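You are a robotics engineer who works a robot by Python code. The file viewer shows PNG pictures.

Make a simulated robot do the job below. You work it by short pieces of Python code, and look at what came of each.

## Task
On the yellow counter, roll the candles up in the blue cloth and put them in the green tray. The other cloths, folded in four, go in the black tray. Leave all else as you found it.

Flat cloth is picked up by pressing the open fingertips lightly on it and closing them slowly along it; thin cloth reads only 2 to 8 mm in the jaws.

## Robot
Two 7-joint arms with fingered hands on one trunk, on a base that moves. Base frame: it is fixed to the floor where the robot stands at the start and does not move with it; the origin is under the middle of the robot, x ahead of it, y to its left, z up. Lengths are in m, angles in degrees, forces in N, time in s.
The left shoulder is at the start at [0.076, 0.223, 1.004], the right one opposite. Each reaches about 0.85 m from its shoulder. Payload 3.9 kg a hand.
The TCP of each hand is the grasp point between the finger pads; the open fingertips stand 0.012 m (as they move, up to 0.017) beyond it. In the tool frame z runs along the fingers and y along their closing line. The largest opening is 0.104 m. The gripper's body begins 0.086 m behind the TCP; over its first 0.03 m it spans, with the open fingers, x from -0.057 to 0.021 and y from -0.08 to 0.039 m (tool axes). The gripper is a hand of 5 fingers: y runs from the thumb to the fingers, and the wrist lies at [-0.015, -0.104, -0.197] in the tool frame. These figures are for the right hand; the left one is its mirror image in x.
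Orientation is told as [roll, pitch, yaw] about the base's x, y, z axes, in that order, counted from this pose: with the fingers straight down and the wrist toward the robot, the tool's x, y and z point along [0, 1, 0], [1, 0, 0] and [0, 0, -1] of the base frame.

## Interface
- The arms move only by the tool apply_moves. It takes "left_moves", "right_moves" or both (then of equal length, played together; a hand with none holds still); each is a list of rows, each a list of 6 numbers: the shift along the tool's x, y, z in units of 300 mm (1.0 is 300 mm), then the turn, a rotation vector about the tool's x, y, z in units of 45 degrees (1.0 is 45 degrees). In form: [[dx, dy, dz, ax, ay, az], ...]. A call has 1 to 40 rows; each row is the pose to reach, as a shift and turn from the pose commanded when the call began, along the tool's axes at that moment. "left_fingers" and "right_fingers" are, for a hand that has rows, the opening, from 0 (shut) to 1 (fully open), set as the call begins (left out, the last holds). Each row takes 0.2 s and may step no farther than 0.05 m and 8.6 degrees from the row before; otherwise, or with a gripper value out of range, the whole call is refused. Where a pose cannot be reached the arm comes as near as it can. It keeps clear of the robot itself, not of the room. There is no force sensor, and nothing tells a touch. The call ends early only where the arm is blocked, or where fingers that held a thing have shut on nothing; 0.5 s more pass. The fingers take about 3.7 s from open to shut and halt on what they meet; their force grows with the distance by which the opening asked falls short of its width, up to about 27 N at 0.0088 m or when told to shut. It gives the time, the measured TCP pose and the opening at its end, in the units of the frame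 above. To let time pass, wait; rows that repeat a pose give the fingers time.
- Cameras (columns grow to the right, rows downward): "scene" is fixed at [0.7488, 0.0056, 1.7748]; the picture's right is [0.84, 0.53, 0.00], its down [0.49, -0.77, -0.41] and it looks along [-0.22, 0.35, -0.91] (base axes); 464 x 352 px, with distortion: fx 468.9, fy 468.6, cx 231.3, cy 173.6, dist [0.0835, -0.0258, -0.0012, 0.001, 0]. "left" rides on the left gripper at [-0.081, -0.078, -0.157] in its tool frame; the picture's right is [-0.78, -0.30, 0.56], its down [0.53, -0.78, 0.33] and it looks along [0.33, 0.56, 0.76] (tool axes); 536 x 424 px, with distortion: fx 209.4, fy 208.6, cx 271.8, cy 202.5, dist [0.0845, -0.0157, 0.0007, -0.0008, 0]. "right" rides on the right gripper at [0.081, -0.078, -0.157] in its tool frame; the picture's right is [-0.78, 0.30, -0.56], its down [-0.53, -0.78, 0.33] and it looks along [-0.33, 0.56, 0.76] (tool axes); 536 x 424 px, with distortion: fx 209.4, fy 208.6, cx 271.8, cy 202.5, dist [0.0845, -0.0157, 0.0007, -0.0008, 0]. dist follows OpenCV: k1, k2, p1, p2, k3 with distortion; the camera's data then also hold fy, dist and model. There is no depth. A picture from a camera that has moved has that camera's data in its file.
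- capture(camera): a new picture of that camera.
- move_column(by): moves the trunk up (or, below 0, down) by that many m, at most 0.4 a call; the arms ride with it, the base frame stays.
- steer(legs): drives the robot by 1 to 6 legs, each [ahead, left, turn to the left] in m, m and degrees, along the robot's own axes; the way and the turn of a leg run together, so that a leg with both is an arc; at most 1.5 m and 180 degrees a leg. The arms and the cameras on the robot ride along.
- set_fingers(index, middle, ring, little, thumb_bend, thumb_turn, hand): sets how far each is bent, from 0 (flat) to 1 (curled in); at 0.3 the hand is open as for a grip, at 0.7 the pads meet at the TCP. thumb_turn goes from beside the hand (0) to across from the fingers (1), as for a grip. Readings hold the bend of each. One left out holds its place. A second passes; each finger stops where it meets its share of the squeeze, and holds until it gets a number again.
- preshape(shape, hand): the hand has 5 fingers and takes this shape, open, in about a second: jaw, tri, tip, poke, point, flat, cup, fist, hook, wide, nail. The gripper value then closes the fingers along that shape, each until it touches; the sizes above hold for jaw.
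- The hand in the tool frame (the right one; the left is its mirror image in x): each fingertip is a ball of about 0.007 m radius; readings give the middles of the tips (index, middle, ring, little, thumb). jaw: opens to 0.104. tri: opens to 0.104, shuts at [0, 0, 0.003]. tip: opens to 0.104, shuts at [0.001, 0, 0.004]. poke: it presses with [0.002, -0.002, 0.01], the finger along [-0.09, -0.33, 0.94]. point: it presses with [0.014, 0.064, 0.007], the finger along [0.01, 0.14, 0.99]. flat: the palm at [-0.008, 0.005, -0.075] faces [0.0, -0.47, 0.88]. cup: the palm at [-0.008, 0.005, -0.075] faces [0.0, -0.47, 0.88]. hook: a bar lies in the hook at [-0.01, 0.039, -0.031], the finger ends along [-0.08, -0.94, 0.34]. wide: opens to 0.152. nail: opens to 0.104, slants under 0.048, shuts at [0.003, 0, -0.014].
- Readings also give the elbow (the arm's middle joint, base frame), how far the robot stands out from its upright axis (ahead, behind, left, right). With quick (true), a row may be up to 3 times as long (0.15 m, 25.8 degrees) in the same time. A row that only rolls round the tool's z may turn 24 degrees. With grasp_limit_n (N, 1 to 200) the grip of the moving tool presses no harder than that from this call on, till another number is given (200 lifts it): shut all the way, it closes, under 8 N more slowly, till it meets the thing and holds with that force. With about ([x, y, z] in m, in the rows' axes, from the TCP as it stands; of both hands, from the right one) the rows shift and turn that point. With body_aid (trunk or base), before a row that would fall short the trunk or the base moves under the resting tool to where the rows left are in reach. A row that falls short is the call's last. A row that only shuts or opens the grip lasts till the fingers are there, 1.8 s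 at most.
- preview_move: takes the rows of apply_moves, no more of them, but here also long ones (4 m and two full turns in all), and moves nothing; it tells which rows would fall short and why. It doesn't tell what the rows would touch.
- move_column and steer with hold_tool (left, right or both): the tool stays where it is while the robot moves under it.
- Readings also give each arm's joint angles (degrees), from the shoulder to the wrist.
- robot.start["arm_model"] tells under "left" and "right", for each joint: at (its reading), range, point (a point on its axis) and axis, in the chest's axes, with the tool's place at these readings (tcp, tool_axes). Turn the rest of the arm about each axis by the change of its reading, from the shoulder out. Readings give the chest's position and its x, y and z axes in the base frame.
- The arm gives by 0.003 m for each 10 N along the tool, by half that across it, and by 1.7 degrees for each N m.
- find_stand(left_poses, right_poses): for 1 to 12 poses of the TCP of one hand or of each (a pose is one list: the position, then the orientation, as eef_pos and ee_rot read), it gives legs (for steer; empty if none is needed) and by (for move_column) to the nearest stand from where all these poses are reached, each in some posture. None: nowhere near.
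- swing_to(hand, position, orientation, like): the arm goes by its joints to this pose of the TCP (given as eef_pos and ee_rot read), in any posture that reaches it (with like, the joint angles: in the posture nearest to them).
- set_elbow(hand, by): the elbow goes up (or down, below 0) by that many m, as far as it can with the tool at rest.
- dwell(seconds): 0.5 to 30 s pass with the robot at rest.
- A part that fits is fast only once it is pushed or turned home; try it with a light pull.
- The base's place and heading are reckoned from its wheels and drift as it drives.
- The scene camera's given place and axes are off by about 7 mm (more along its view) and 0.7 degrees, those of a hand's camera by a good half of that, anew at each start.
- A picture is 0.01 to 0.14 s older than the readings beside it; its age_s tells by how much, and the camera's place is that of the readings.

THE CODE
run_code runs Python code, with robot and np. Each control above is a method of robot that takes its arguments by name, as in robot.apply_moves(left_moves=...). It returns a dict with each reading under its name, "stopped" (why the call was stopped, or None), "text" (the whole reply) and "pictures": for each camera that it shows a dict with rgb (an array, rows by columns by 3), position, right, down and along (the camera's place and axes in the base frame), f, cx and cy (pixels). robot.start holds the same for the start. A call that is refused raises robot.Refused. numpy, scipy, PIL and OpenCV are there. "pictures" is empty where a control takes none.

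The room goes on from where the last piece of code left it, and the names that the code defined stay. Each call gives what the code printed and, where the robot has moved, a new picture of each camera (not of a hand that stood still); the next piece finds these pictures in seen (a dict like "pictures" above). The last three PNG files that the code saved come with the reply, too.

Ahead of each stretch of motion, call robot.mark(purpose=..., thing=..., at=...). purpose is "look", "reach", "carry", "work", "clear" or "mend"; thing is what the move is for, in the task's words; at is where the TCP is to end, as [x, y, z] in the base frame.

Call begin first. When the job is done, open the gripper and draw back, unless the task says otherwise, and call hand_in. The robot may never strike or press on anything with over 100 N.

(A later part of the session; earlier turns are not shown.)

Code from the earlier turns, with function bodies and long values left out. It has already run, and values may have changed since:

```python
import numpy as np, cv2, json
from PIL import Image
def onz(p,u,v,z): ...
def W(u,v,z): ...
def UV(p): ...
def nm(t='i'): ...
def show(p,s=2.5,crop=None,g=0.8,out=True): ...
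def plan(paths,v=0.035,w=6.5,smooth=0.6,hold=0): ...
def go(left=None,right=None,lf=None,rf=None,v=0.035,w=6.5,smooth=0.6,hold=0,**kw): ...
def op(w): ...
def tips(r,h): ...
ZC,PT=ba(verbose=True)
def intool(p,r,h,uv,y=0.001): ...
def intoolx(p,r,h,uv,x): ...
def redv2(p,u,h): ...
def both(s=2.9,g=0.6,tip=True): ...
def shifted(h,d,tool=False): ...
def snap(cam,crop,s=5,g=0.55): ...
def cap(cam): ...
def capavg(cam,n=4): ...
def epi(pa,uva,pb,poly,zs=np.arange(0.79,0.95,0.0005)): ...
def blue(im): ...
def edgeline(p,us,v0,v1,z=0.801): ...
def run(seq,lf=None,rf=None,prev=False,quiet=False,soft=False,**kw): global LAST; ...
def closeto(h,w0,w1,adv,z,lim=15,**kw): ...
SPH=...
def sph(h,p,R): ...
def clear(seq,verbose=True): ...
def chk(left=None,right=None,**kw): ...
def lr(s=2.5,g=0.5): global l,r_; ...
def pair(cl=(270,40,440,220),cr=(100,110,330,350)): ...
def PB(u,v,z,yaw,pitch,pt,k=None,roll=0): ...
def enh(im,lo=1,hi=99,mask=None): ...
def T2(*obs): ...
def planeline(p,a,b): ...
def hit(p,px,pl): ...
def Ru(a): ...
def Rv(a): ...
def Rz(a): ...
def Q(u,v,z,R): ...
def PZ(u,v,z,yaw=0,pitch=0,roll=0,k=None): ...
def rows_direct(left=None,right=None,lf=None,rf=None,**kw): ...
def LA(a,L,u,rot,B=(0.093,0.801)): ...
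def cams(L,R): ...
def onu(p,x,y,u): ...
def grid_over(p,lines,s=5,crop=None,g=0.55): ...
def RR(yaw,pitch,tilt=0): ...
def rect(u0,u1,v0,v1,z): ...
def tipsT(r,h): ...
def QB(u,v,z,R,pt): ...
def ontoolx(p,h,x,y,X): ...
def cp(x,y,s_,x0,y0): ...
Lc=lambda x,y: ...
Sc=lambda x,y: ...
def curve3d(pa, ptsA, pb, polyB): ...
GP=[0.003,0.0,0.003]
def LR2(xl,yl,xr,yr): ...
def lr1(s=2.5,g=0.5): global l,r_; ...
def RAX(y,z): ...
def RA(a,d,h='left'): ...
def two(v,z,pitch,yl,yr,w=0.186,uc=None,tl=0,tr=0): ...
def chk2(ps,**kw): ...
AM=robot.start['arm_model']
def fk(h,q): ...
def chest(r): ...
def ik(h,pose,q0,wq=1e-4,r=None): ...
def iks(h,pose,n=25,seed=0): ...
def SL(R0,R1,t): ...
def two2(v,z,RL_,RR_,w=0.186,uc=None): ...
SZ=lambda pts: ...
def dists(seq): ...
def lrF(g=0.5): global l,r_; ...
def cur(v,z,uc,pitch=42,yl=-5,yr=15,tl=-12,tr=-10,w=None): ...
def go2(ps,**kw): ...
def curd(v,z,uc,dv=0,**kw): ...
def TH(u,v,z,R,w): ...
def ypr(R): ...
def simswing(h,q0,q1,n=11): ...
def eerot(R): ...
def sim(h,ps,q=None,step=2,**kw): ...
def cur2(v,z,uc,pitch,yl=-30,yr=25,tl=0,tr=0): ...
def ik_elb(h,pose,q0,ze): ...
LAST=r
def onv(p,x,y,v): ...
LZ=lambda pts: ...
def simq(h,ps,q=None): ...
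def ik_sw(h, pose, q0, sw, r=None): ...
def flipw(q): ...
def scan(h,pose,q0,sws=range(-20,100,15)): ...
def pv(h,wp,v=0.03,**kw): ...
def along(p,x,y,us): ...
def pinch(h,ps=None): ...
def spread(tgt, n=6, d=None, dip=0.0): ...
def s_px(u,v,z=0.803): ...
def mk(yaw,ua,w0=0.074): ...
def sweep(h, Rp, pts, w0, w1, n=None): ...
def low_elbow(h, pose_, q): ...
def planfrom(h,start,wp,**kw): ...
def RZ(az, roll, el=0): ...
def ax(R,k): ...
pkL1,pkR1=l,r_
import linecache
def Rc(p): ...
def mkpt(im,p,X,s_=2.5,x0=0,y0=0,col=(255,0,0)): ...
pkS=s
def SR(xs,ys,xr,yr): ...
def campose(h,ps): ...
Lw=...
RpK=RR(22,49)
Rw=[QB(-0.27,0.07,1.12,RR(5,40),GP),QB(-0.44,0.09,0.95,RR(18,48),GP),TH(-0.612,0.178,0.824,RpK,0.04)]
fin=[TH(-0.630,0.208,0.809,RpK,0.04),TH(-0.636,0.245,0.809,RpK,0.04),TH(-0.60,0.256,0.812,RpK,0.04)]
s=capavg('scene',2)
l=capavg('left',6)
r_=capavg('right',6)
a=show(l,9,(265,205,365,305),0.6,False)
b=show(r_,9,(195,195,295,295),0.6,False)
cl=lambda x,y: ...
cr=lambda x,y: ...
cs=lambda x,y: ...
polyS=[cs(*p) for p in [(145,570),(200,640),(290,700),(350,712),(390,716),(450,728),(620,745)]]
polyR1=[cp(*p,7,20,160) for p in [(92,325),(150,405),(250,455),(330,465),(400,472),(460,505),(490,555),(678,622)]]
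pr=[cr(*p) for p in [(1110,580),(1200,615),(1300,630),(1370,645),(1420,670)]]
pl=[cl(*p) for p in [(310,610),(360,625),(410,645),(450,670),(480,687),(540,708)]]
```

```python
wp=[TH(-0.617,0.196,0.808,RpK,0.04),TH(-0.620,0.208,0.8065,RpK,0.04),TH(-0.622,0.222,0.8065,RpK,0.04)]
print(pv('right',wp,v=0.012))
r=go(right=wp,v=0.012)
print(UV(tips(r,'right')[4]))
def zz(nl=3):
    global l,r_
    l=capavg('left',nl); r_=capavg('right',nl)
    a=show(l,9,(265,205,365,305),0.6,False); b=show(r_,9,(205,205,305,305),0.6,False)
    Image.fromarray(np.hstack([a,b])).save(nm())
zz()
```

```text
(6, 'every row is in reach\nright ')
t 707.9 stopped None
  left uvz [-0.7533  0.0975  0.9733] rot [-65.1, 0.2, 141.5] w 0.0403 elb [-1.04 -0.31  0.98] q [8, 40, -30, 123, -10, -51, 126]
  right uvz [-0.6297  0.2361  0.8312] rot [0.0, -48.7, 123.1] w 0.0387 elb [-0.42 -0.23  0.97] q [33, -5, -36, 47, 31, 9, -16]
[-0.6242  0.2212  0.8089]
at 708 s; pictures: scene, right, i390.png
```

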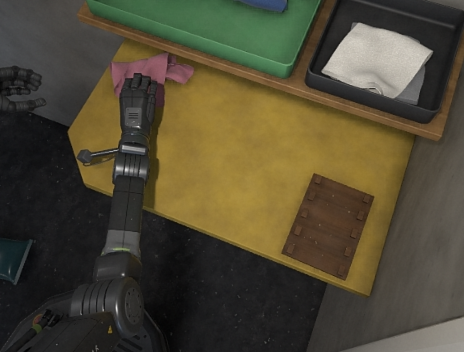

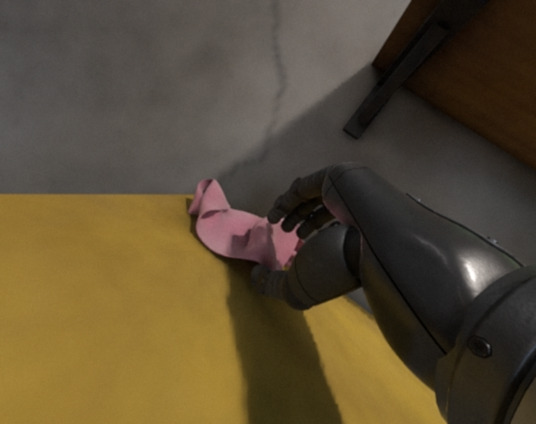

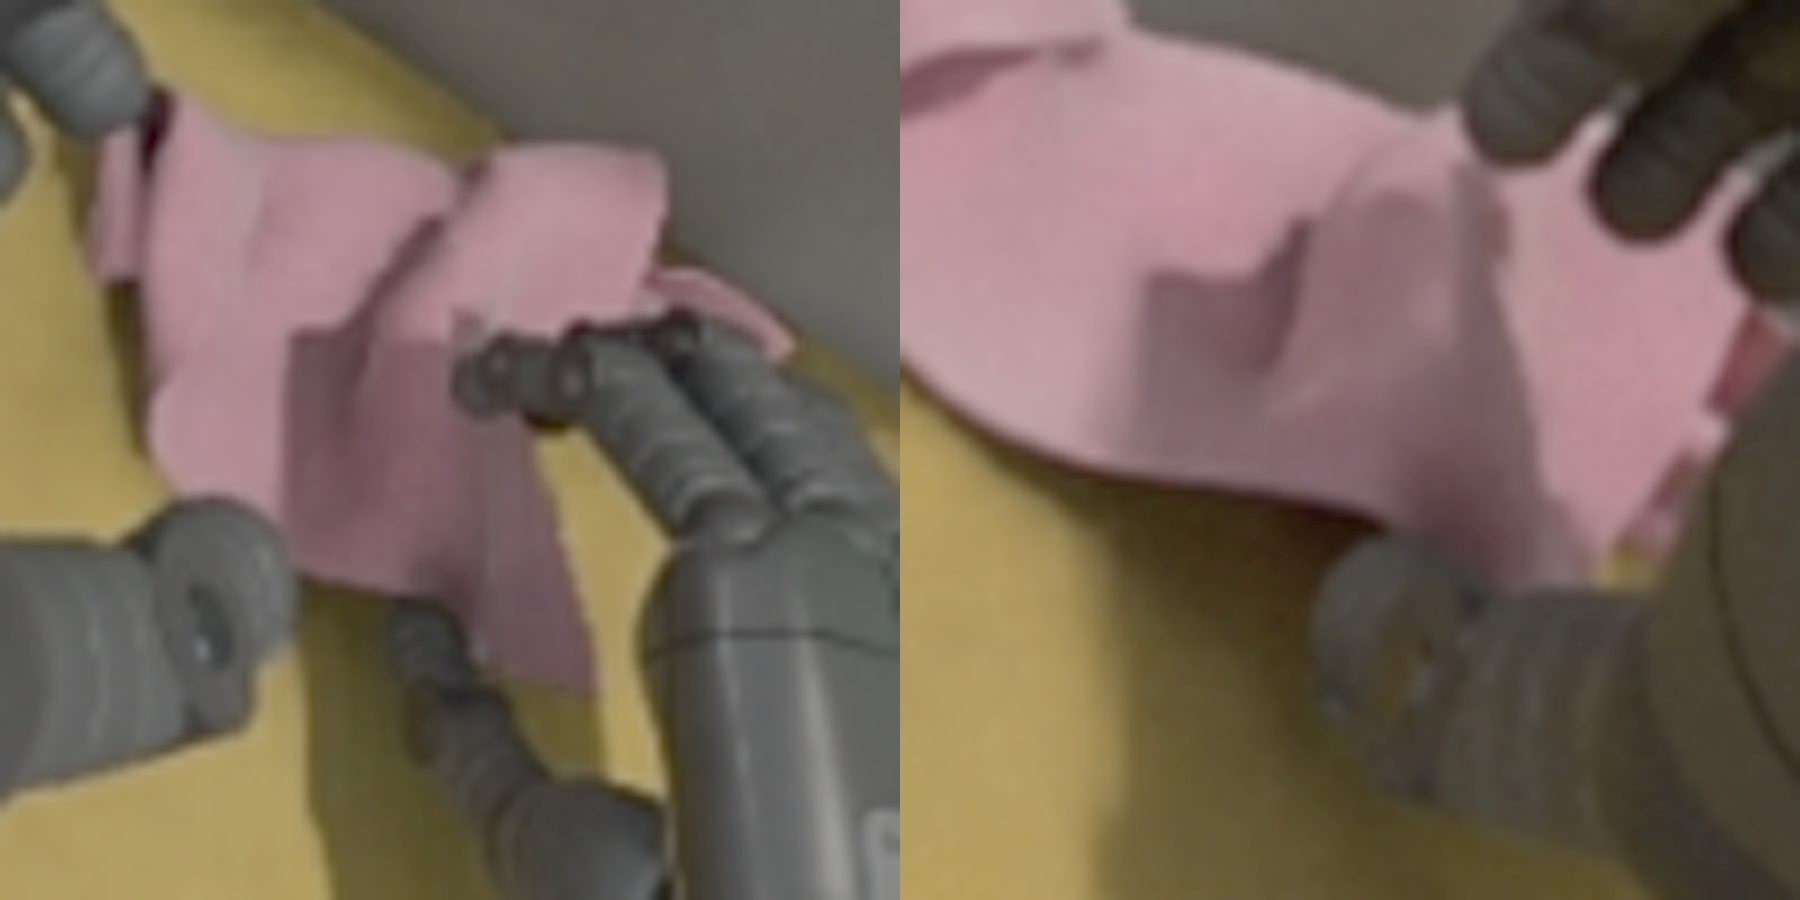

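```python
wp=[TH(-0.6275,0.2225,0.8048,RpK,0.04),TH(-0.630,0.238,0.8048,RpK,0.04)]
print(pv('right',wp,v=0.008))
r=go(right=wp,v=0.008,smooth=0.3)
print(UV(tips(r,'right')[4]))
zz()
```

```text
(4, 'every row is in reach\nright ')
t 709.2 stopped None
  left uvz [-0.7533  0.0976  0.9732] rot [-65.1, 0.2, 141.5] w 0.0403 elb [-1.04 -0.31  0.99] q [8, 40, -30, 123, -10, -51, 126]
  right uvz [-0.6373  0.2526  0.8298] rot [0.0, -48.7, 123.1] w 0.0387 elb [-0.42 -0.2   1.  ] q [40, -5, -48, 37, 50, 16, -21]
[-0.6317  0.2378  0.8075]
at 709 s; pictures: scene, right, i391.png
```

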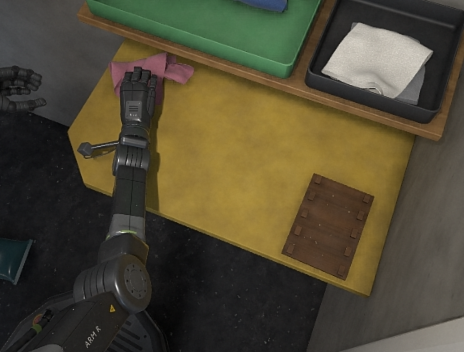

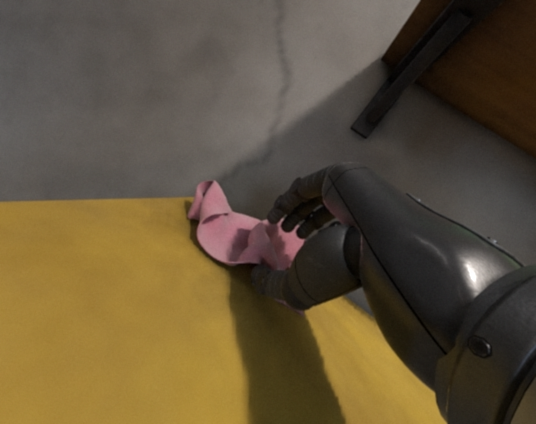

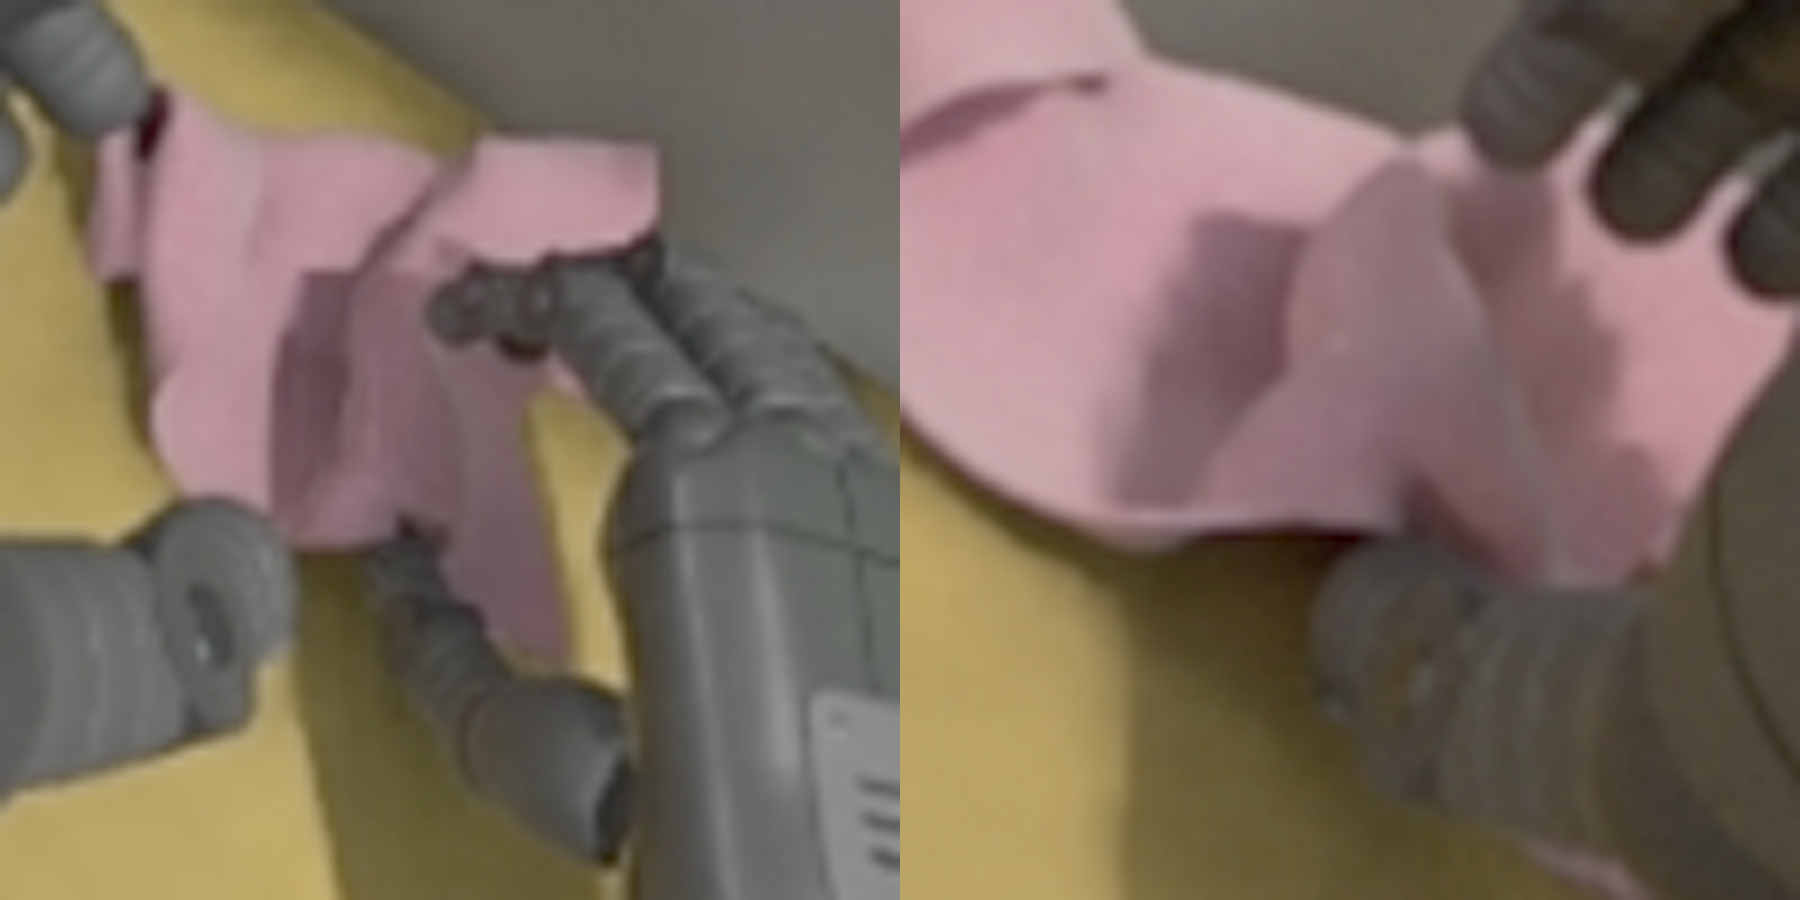

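```python
cl=lambda x,y:cp(x,y,9,265,205); cr=lambda x,y:cp(x-900,y,9,205,205)
_=curve3d(r_,[cr(*p) for p in [(1545,565),(1520,440),(1480,320),(1440,220)]],l,[cl(*p) for p in [(450,560),(458,480),(445,400),(425,300),(420,250)]])
print('notch',T2((r_,*cr(1410,490)),(l,*cl(405,520))))
print('A',UV(onz(l,*cl(572,660),0.801)).round(3))
print([UV(t).round(3) for t in tips(LAST,'right')])
for yaw,pit in [(22,25),(15,20),(10,15),(15,28)]:
    R_=RR(yaw,pit)
    wp=[TH(-0.630,0.238,0.806,R_,0.05),TH(-0.631,0.243,0.806,R_,0.0)]
    print(yaw,pit,pv('right',wp)[1][:110],[UV(wp[0][0]+R_@np.array(t)).round(3) for t in [(0.006,0.033,0.004),(-0.011,0.033,0.004),(-0.028,0.034,0)]])
```

```text
[276.2 267.3] (array([-0.6177,  0.2794,  0.8041]), 0.0)
[273.4 253.4] (array([-0.6276,  0.2869,  0.8119]), 0.0)
[268.9 240.1] (array([-0.6388,  0.3041,  0.8165]), 0.0)
[264.5 228.9] (array([-0.6494,  0.3183,  0.8215]), 0.0011)
notch (array([-0.6359,  0.2476,  0.8138]), [0.0023, 0.0023])
A [-0.58   0.254  0.801]
[array([-0.651,  0.27 ,  0.847]), array([-0.635,  0.276,  0.847]), array([-0.618,  0.28 ,  0.851]), array([-0.601,  0.279,  0.86 ]), array([-0.632,  0.238,  0.808])]
22 25 every row is in reach
right  [array([-0.658,  0.292,  0.833]), array([-0.642,  0.298,  0.833]), array([-0.626,  0.304,  0.837])]
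15 20 every row is in reach
right  [array([-0.652,  0.297,  0.828]), array([-0.636,  0.301,  0.828]), array([-0.619,  0.305,  0.832])]
10 15 every row is in reach
right  [array([-0.647,  0.3  ,  0.822]), array([-0.63 ,  0.303,  0.822]), array([-0.614,  0.306,  0.826])]
15 28 every row is in reach
right  [array([-0.651,  0.293,  0.836]), array([-0.635,  0.298,  0.836]), array([-0.618,  0.301,  0.84 ])]
at 709 s; pictures: scene
```

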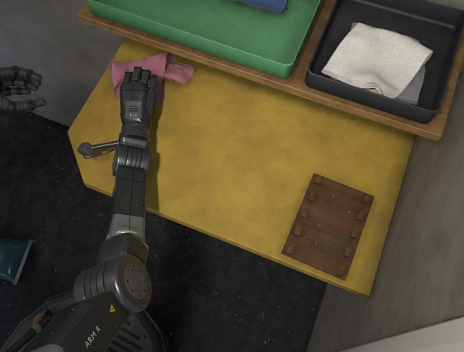

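```python
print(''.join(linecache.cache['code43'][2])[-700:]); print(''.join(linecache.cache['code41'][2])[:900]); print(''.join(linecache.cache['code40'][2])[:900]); print(ZC)
print([UV(onz(l,*cl(*p),0.801)).round(3) for p in [(572,660),(490,640),(565,560),(545,470),(530,400)]])
for yaw,pit in [(30,2),(20,2),(10,2),(20,6)]:
    R_=RR(yaw,pit)
    wp=[TH(-0.62,0.23,0.825,RR(yaw,30),0.035),TH(-0.598,0.255,0.82,R_,0.035),TH(-0.598,0.255,0.807,R_,0.035),TH(-0.602,0.268,0.807,R_,0.0)]
    print(yaw,pit,pv('right',wp)[1][:200],[UV(wp[2][0]+R_@np.array(t)).round(3) for t in [(0.006,0.025,0.004),(-0.011,0.025,0.004),(-0.028,0.026,0)]]); clear(plan({'right':wp}))
```

```text
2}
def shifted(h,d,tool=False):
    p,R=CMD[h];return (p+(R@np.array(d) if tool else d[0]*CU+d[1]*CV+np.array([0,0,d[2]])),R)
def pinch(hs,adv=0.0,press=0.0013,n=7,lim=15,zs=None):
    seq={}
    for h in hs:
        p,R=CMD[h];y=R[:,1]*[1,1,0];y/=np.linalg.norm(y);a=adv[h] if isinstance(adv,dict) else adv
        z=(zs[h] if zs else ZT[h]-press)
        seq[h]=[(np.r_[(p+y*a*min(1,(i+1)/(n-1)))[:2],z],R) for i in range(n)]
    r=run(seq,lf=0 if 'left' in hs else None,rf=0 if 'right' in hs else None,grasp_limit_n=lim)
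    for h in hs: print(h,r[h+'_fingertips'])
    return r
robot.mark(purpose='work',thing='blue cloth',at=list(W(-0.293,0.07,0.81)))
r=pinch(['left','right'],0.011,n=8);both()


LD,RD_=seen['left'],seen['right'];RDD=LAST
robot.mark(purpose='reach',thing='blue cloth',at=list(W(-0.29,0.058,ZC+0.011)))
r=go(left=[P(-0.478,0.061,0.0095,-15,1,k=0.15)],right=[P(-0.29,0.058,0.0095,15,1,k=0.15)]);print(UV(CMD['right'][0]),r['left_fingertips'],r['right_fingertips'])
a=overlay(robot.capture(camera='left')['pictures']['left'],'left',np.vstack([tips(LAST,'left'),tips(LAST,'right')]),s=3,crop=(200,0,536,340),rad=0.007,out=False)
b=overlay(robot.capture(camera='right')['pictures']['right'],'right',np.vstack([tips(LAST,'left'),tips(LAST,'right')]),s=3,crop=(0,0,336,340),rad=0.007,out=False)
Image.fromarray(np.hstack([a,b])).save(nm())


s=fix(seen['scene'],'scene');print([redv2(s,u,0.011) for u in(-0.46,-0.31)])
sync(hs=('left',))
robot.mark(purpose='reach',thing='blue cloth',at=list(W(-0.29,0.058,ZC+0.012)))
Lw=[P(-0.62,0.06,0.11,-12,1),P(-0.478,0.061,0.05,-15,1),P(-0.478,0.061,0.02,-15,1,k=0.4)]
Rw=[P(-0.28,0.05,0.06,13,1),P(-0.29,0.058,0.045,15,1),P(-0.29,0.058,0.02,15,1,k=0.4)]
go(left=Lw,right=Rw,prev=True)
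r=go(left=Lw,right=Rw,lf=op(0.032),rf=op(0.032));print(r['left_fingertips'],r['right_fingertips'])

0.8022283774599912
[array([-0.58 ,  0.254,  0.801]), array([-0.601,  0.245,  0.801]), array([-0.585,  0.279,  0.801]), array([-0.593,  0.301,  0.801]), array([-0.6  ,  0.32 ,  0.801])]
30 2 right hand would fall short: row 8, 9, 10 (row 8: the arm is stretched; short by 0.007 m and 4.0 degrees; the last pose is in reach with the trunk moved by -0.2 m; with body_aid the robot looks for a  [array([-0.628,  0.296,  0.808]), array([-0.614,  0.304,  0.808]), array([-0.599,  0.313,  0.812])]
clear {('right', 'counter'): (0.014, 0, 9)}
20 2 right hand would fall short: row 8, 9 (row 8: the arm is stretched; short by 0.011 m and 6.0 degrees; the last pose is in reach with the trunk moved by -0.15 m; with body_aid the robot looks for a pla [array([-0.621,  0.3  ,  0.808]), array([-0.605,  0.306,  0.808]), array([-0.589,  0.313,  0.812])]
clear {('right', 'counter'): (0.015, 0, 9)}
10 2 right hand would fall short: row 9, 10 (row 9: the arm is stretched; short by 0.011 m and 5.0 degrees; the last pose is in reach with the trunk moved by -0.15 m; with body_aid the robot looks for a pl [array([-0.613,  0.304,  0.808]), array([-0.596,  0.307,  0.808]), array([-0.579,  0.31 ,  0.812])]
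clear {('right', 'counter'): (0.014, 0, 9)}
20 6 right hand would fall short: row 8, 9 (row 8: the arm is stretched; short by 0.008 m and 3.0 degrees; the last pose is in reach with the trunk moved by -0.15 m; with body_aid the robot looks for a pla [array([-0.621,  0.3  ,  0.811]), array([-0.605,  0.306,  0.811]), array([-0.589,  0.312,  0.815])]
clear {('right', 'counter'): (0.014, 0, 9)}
at 709 s; pictures: scene
```

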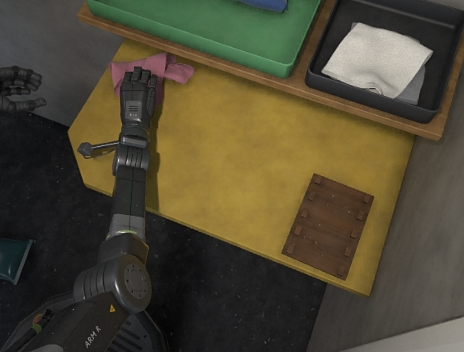

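```python
for yaw in (-10,0,10,20):
  for pit in (35,42,49):
    R_=RR(yaw,pit)
    wp=[TH(-0.628,0.236,0.825,SL(RpK,R_,0.4),0.04),TH(-0.612,0.278,0.828,R_,0.04),TH(-0.612,0.279,0.806,R_,0.04)]
    o=simq('right',plan({'right':wp})['right'])
    print(yaw,pit,pv('right',wp)[1][:100].strip(),np.round(o[-1][0]).astype(int).tolist(),round(o[-1][1],4))
```

```text
-10 35 right hand would fall short: row 7, 8 (row 7: the arm is stretched; short by 0.008 m and 2.0 degrees [55, -23, -33, 7, 101, 30, -71] 0.0165
-10 42 right hand would fall short: row 6, 7 (row 6: the arm would meet the robot's body; short by 0.008 m [53, -23, -33, 7, 86, 34, -59] 0.0175
-10 49 right hand would fall short: row 6, 7 (row 6: the arm is stretched; short by 0.012 m and 3.0 degrees [51, -23, -31, 7, 72, 38, -49] 0.0215
0 35 right hand would fall short: row 6 (row 6: the arm is stretched; short by 0.006 m and 0.0 degrees; t [55, -21, -16, 7, 75, 20, -65] 0.0076
0 42 right hand would fall short: row 6 (row 6: the arm is stretched; short by 0.007 m and 0.0 degrees; t [52, -22, -6, 7, 43, 24, -46] 0.008
0 49 right hand would fall short: row 6 (row 6: the arm is stretched; short by 0.012 m and 1.0 degrees; t [50, -21, -23, 7, 49, 31, -36] 0.0119
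10 35 every row is in reach
right [55, -20, 4, 8, 22, 9, -36] 0.0036
10 42 every row is in reach
right [53, -18, -28, 8, 42, 18, -25] 0.0035
10 49 right hand would fall short: row 5 (row 5: the arm is stretched; short by 0.005 m and 0.0 degrees; t [51, -17, -41, 7, 47, 27, -18] 0.0073
20 35 every row is in reach
right [58, -14, -64, 8, 40, 9, 10] 0.0054
20 42 every row is in reach
right [56, -14, -63, 7, 43, 18, 6] 0.0052
20 49 right hand would fall short: row 5 (row 5: the arm is stretched; short by 0.008 m and 0.0 degrees; t [53, -13, -61, 7, 43, 26, 4] 0.0089
at 709 s; pictures: scene
```

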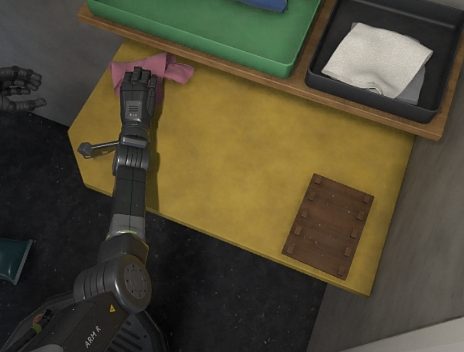

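```python
Rd=RR(14,40)
robot.mark(purpose='mend',thing='pink cloth (draw its corner to the counter edge)',at=list(map(float,TH(-0.53,0.006,0.803,Rd,0.04)[0])))
wp=[TH(-0.626,0.232,0.812,SL(RpK,Rd,0.2),0.04),TH(-0.618,0.245,0.830,SL(RpK,Rd,0.6),0.04),TH(-0.610,0.277,0.826,Rd,0.04),TH(-0.610,0.278,0.803,Rd,0.04)]
m,t=pv('right',wp,v=0.016,smooth=0.4);print(m,t)
if 'every' in t:
    r=go(right=wp,v=0.016,smooth=0.4)
    print([UV(t).round(4) for t in tips(r,'right')]); zz()
```

```text
7 every row is in reach
right 
t 712.2 stopped None
  left uvz [-0.7534  0.0973  0.9734] rot [-65.1, 0.2, 141.5] w 0.0403 elb [-1.04 -0.31  0.98] q [8, 40, -30, 123, -10, -51, 126]
  right uvz [-0.6172  0.2967  0.8264] rot [0.1, -39.8, 115.2] w 0.0384 elb [-0.46 -0.15  1.06] q [57, -12, -84, 14, 102, 18, -30]
[array([-0.6287,  0.3182,  0.8402]), array([-0.6123,  0.3223,  0.8399]), array([-0.5951,  0.324 ,  0.844 ]), array([-0.579 ,  0.3222,  0.8545]), array([-0.6135,  0.279 ,  0.8076])]
at 712 s; pictures: scene, right, i392.png
```

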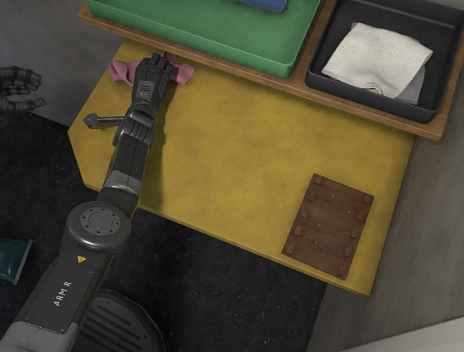

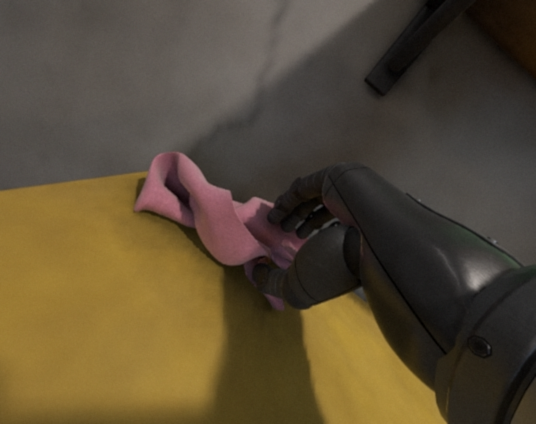

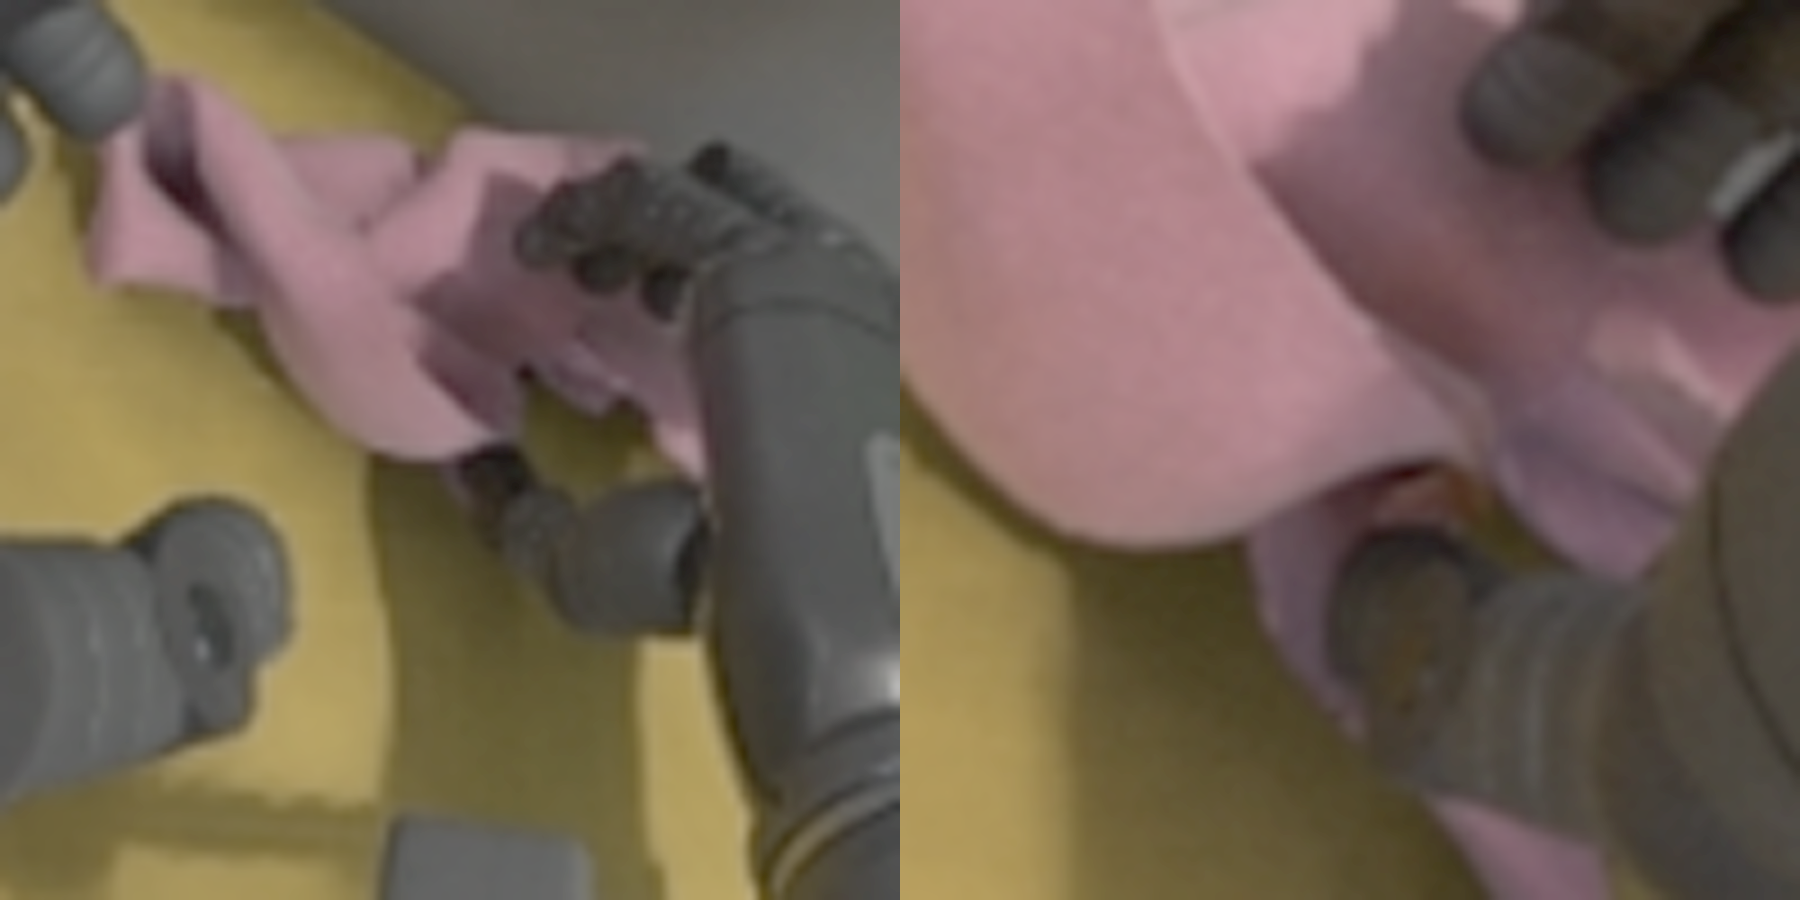

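```python
l=capavg('left',6); r_=capavg('right',6); s=capavg('scene',4)
show(r_,6,(120,135,340,330),0.55)
show(l,10,(265,200,375,295),0.55)
show(s,9,(100,35,205,125),0.6)
```

```text
at 712 s; pictures: im393.png, im394.png, im395.png
```

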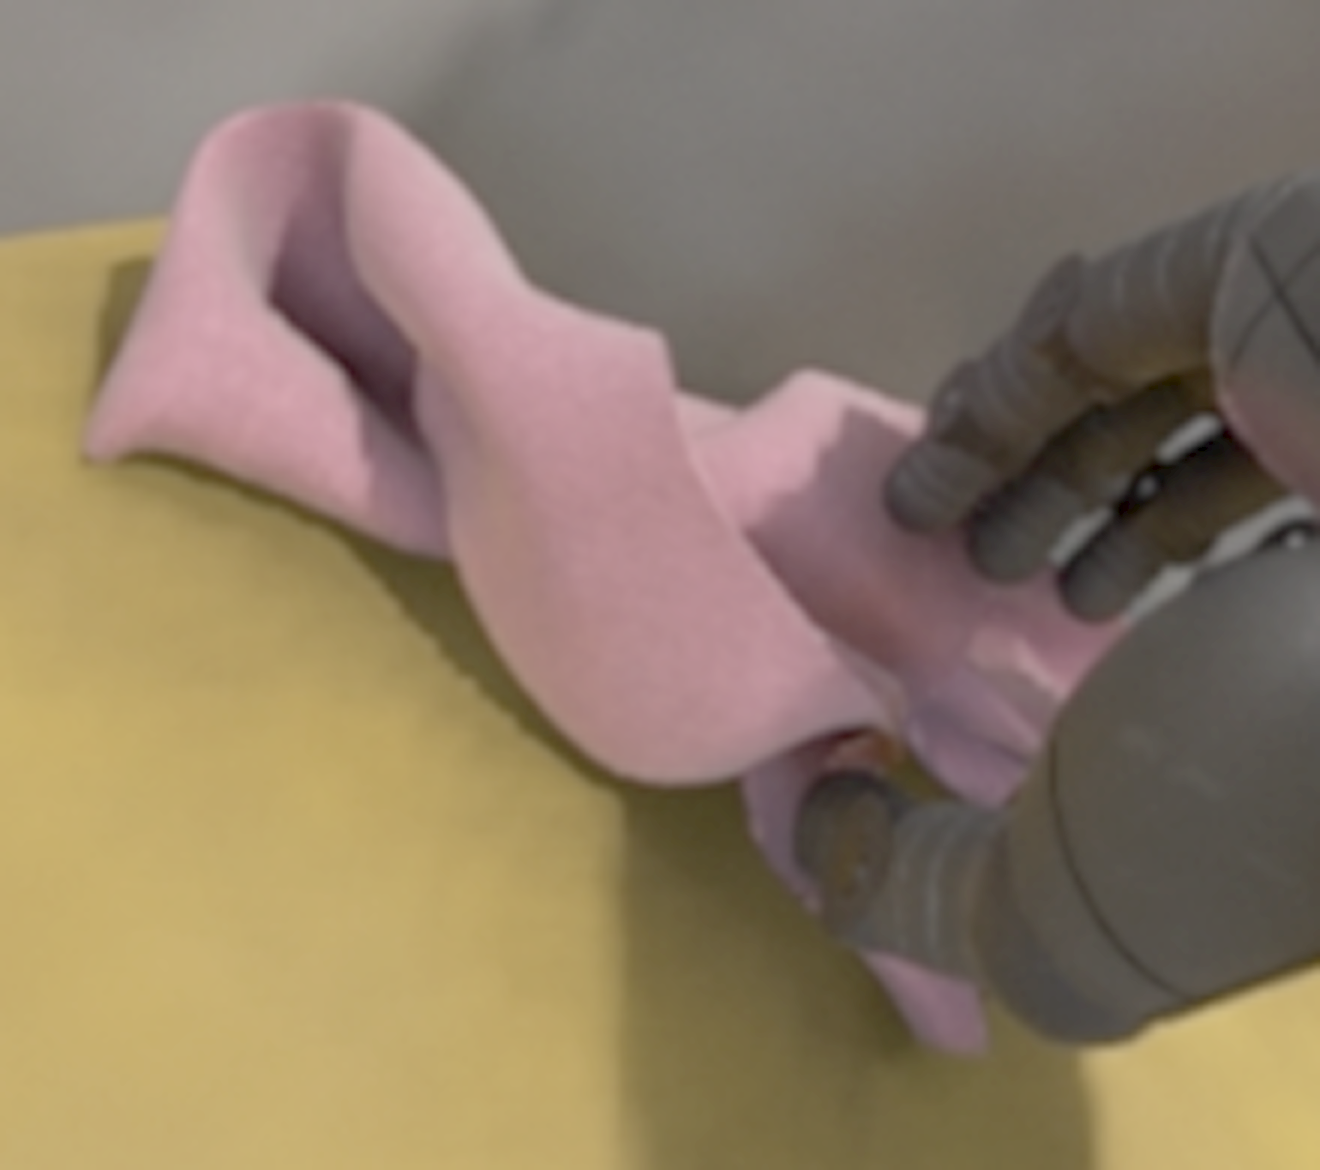

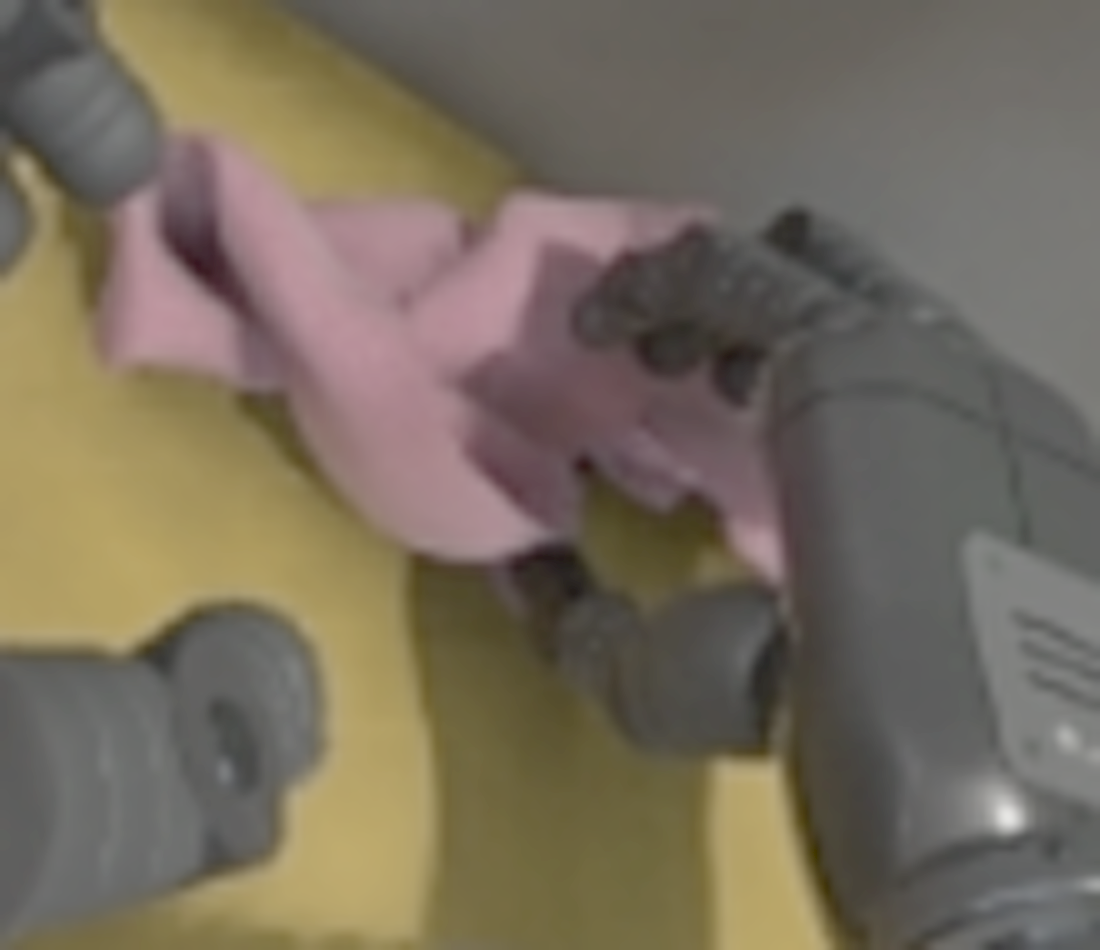

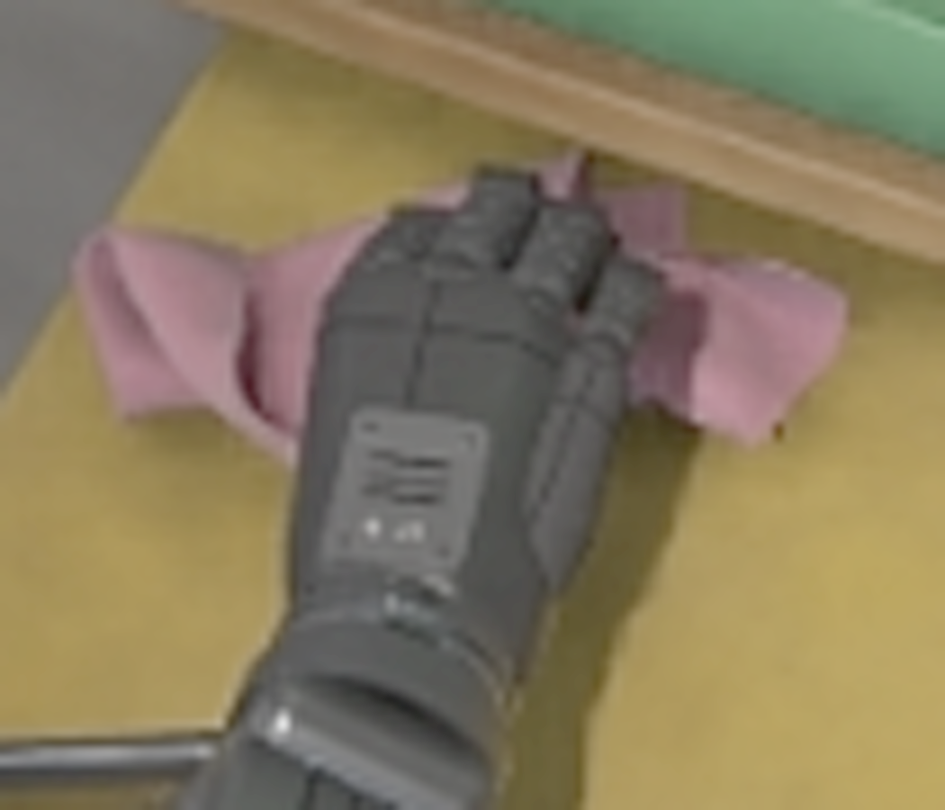

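```python
print(UV(onz(r_,*cp(980,1050,6,120,135),0.802)).round(3))
wp=[TH(-0.595,0.24,0.8028,Rd,0.04),TH(-0.575,0.19,0.8028,RR(11,40),0.04)]
r=go(right=wp,v=0.018,smooth=0.5)
print([UV(t).round(4) for t in tips(r,'right')][4]); lr()
```

```text
[-0.587  0.26   0.802]
t 714.1 stopped None
  left uvz [-0.7535  0.0971  0.9734] rot [-65.1, 0.2, 141.5] w 0.0403 elb [-1.04 -0.31  0.98] q [8, 40, -29, 123, -9, -51, 126]
  right uvz [-0.5818  0.2096  0.8277] rot [0.1, -40.3, 112.4] w 0.0409 elb [-0.33 -0.2   1.  ] q [44, 12, -74, 65, 137, 35, -81]
[-0.5776  0.1912  0.809 ]
at 714 s; pictures: scene, right, i396.png
```

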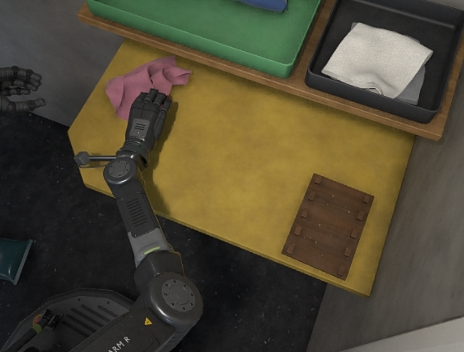

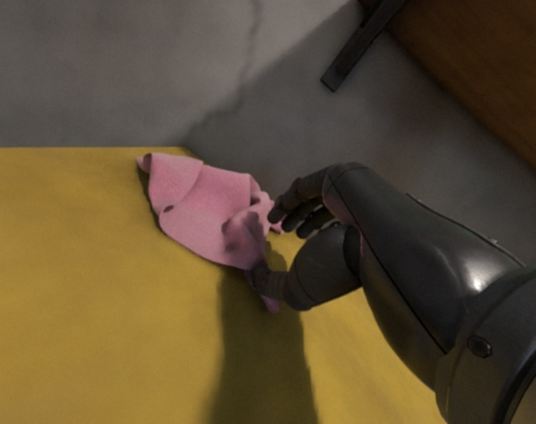

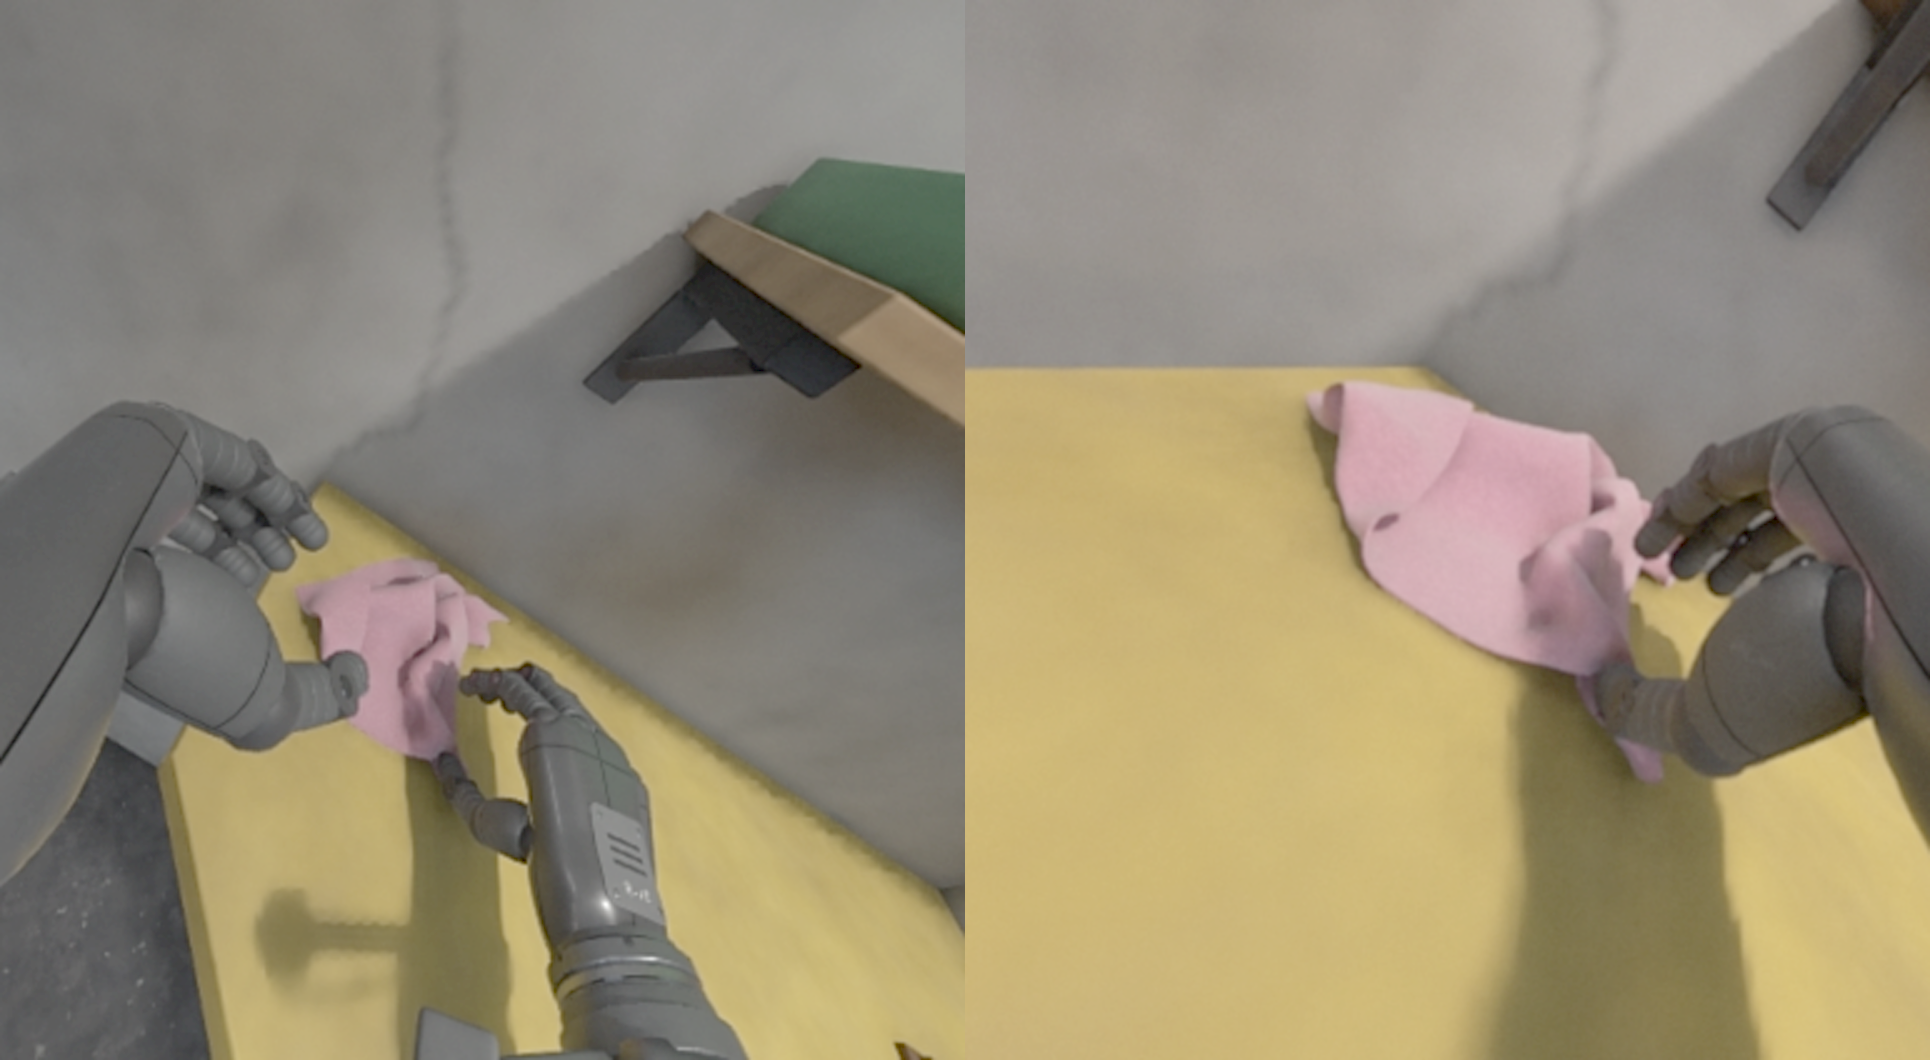

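```python
l=capavg('left',5); r_=capavg('right',5)
show(r_,9,(190,200,310,325),0.5)
wp=[TH(-0.55,0.12,0.803,RR(6,40),0.04),TH(-0.535,0.06,0.803,RR(0,40),0.04),TH(-0.535,0.006,0.803,RR(-8,40),0.04)]
for (q,e,el) in simq('right',plan({'right':wp},v=0.02)['right']): print(np.round(q).astype(int).tolist(),np.round(e,4),np.round(el,2))
print(AM['right']['range'])
```

```text
[43, 14, -75, 67, 137, 36, -81] 0.0 [-0.32 -0.21  1.  ]
[41, 16, -75, 72, 138, 39, -83] 0.0 [-0.31 -0.22  1.  ]
[39, 18, -75, 77, 138, 43, -84] 0.0 [-0.3  -0.23  0.99]
[37, 20, -75, 81, 138, 46, -85] 0.0 [-0.29 -0.24  0.99]
[35, 22, -75, 85, 137, 50, -85] 0.0 [-0.28 -0.25  0.98]
[33, 23, -75, 89, 137, 54, -86] 0.0 [-0.27 -0.26  0.98]
[31, 24, -75, 92, 136, 58, -86] 0.0 [-0.27 -0.27  0.97]
[29, 25, -75, 95, 134, 62, -87] 0.0 [-0.27 -0.28  0.97]
[26, 24, -75, 98, 133, 67, -87] 0.0 [-0.27 -0.29  0.96]
[24, 24, -75, 100, 131, 71, -88] 0.0 [-0.27 -0.31  0.96]
[23, 24, -75, 101, 130, 73, -88] 0.0 [-0.28 -0.31  0.95]
[[-66.0, 170.0], [-23.0, 147.0], [-147.0, 147.0], [2.0, 144.0], [-164.0, 164.0], [-115.0, 115.0], [-172.0, 172.0]]
at 714 s; pictures: im397.png
```

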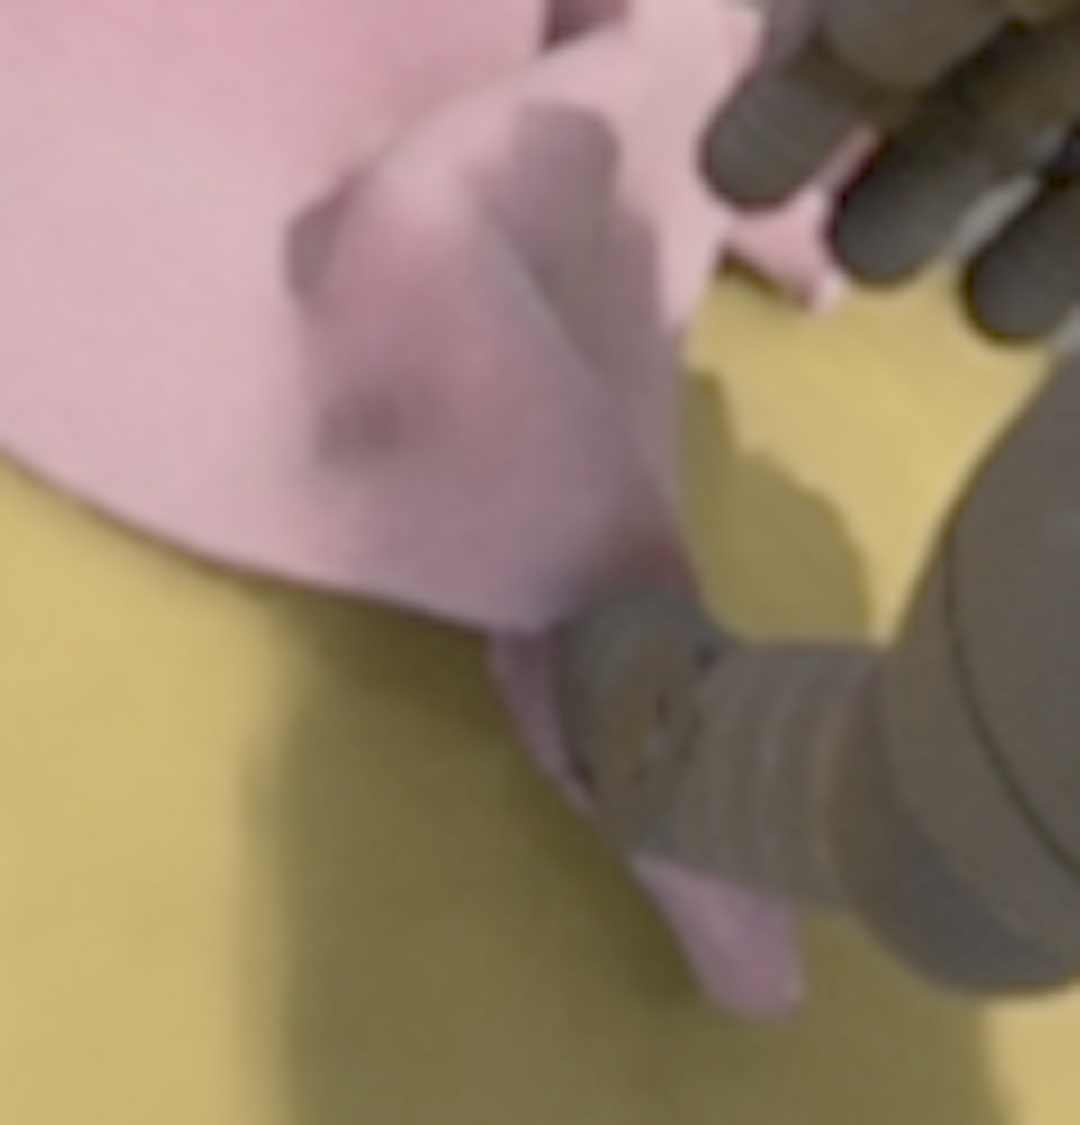

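```python
wp=[TH(-0.545,0.125,0.8033,RR(2,40),0.04),TH(-0.522,0.06,0.8035,RR(-10,40),0.04),TH(-0.515,0.008,0.8035,RR(-18,40),0.04)]
m,t=pv('right',wp,v=0.02);print(m,t);clear(plan({'right':wp,}))
if 'every' in t:
    r=go(right=wp,v=0.02,smooth=0.5)
    print([UV(t).round(4) for t in tips(r,'right')][4]); lr()
```

```text
11 every row is in reach
right 
clear {('right', 'counter'): (0.013, 0, 9)}
t 716.8 stopped None
  left uvz [-0.7533  0.0966  0.9739] rot [-65.1, 0.2, 141.5] w 0.0403 elb [-1.04 -0.31  0.98] q [8, 40, -29, 123, -9, -51, 126]
  right uvz [-0.5125  0.0259  0.829 ] rot [0.2, -40.1, 83.2] w 0.0409 elb [-0.29 -0.32  0.94] q [20, 20, -71, 100, 128, 82, -89]
[-0.5179  0.006   0.8076]
at 717 s; pictures: scene, right, i398.png
```

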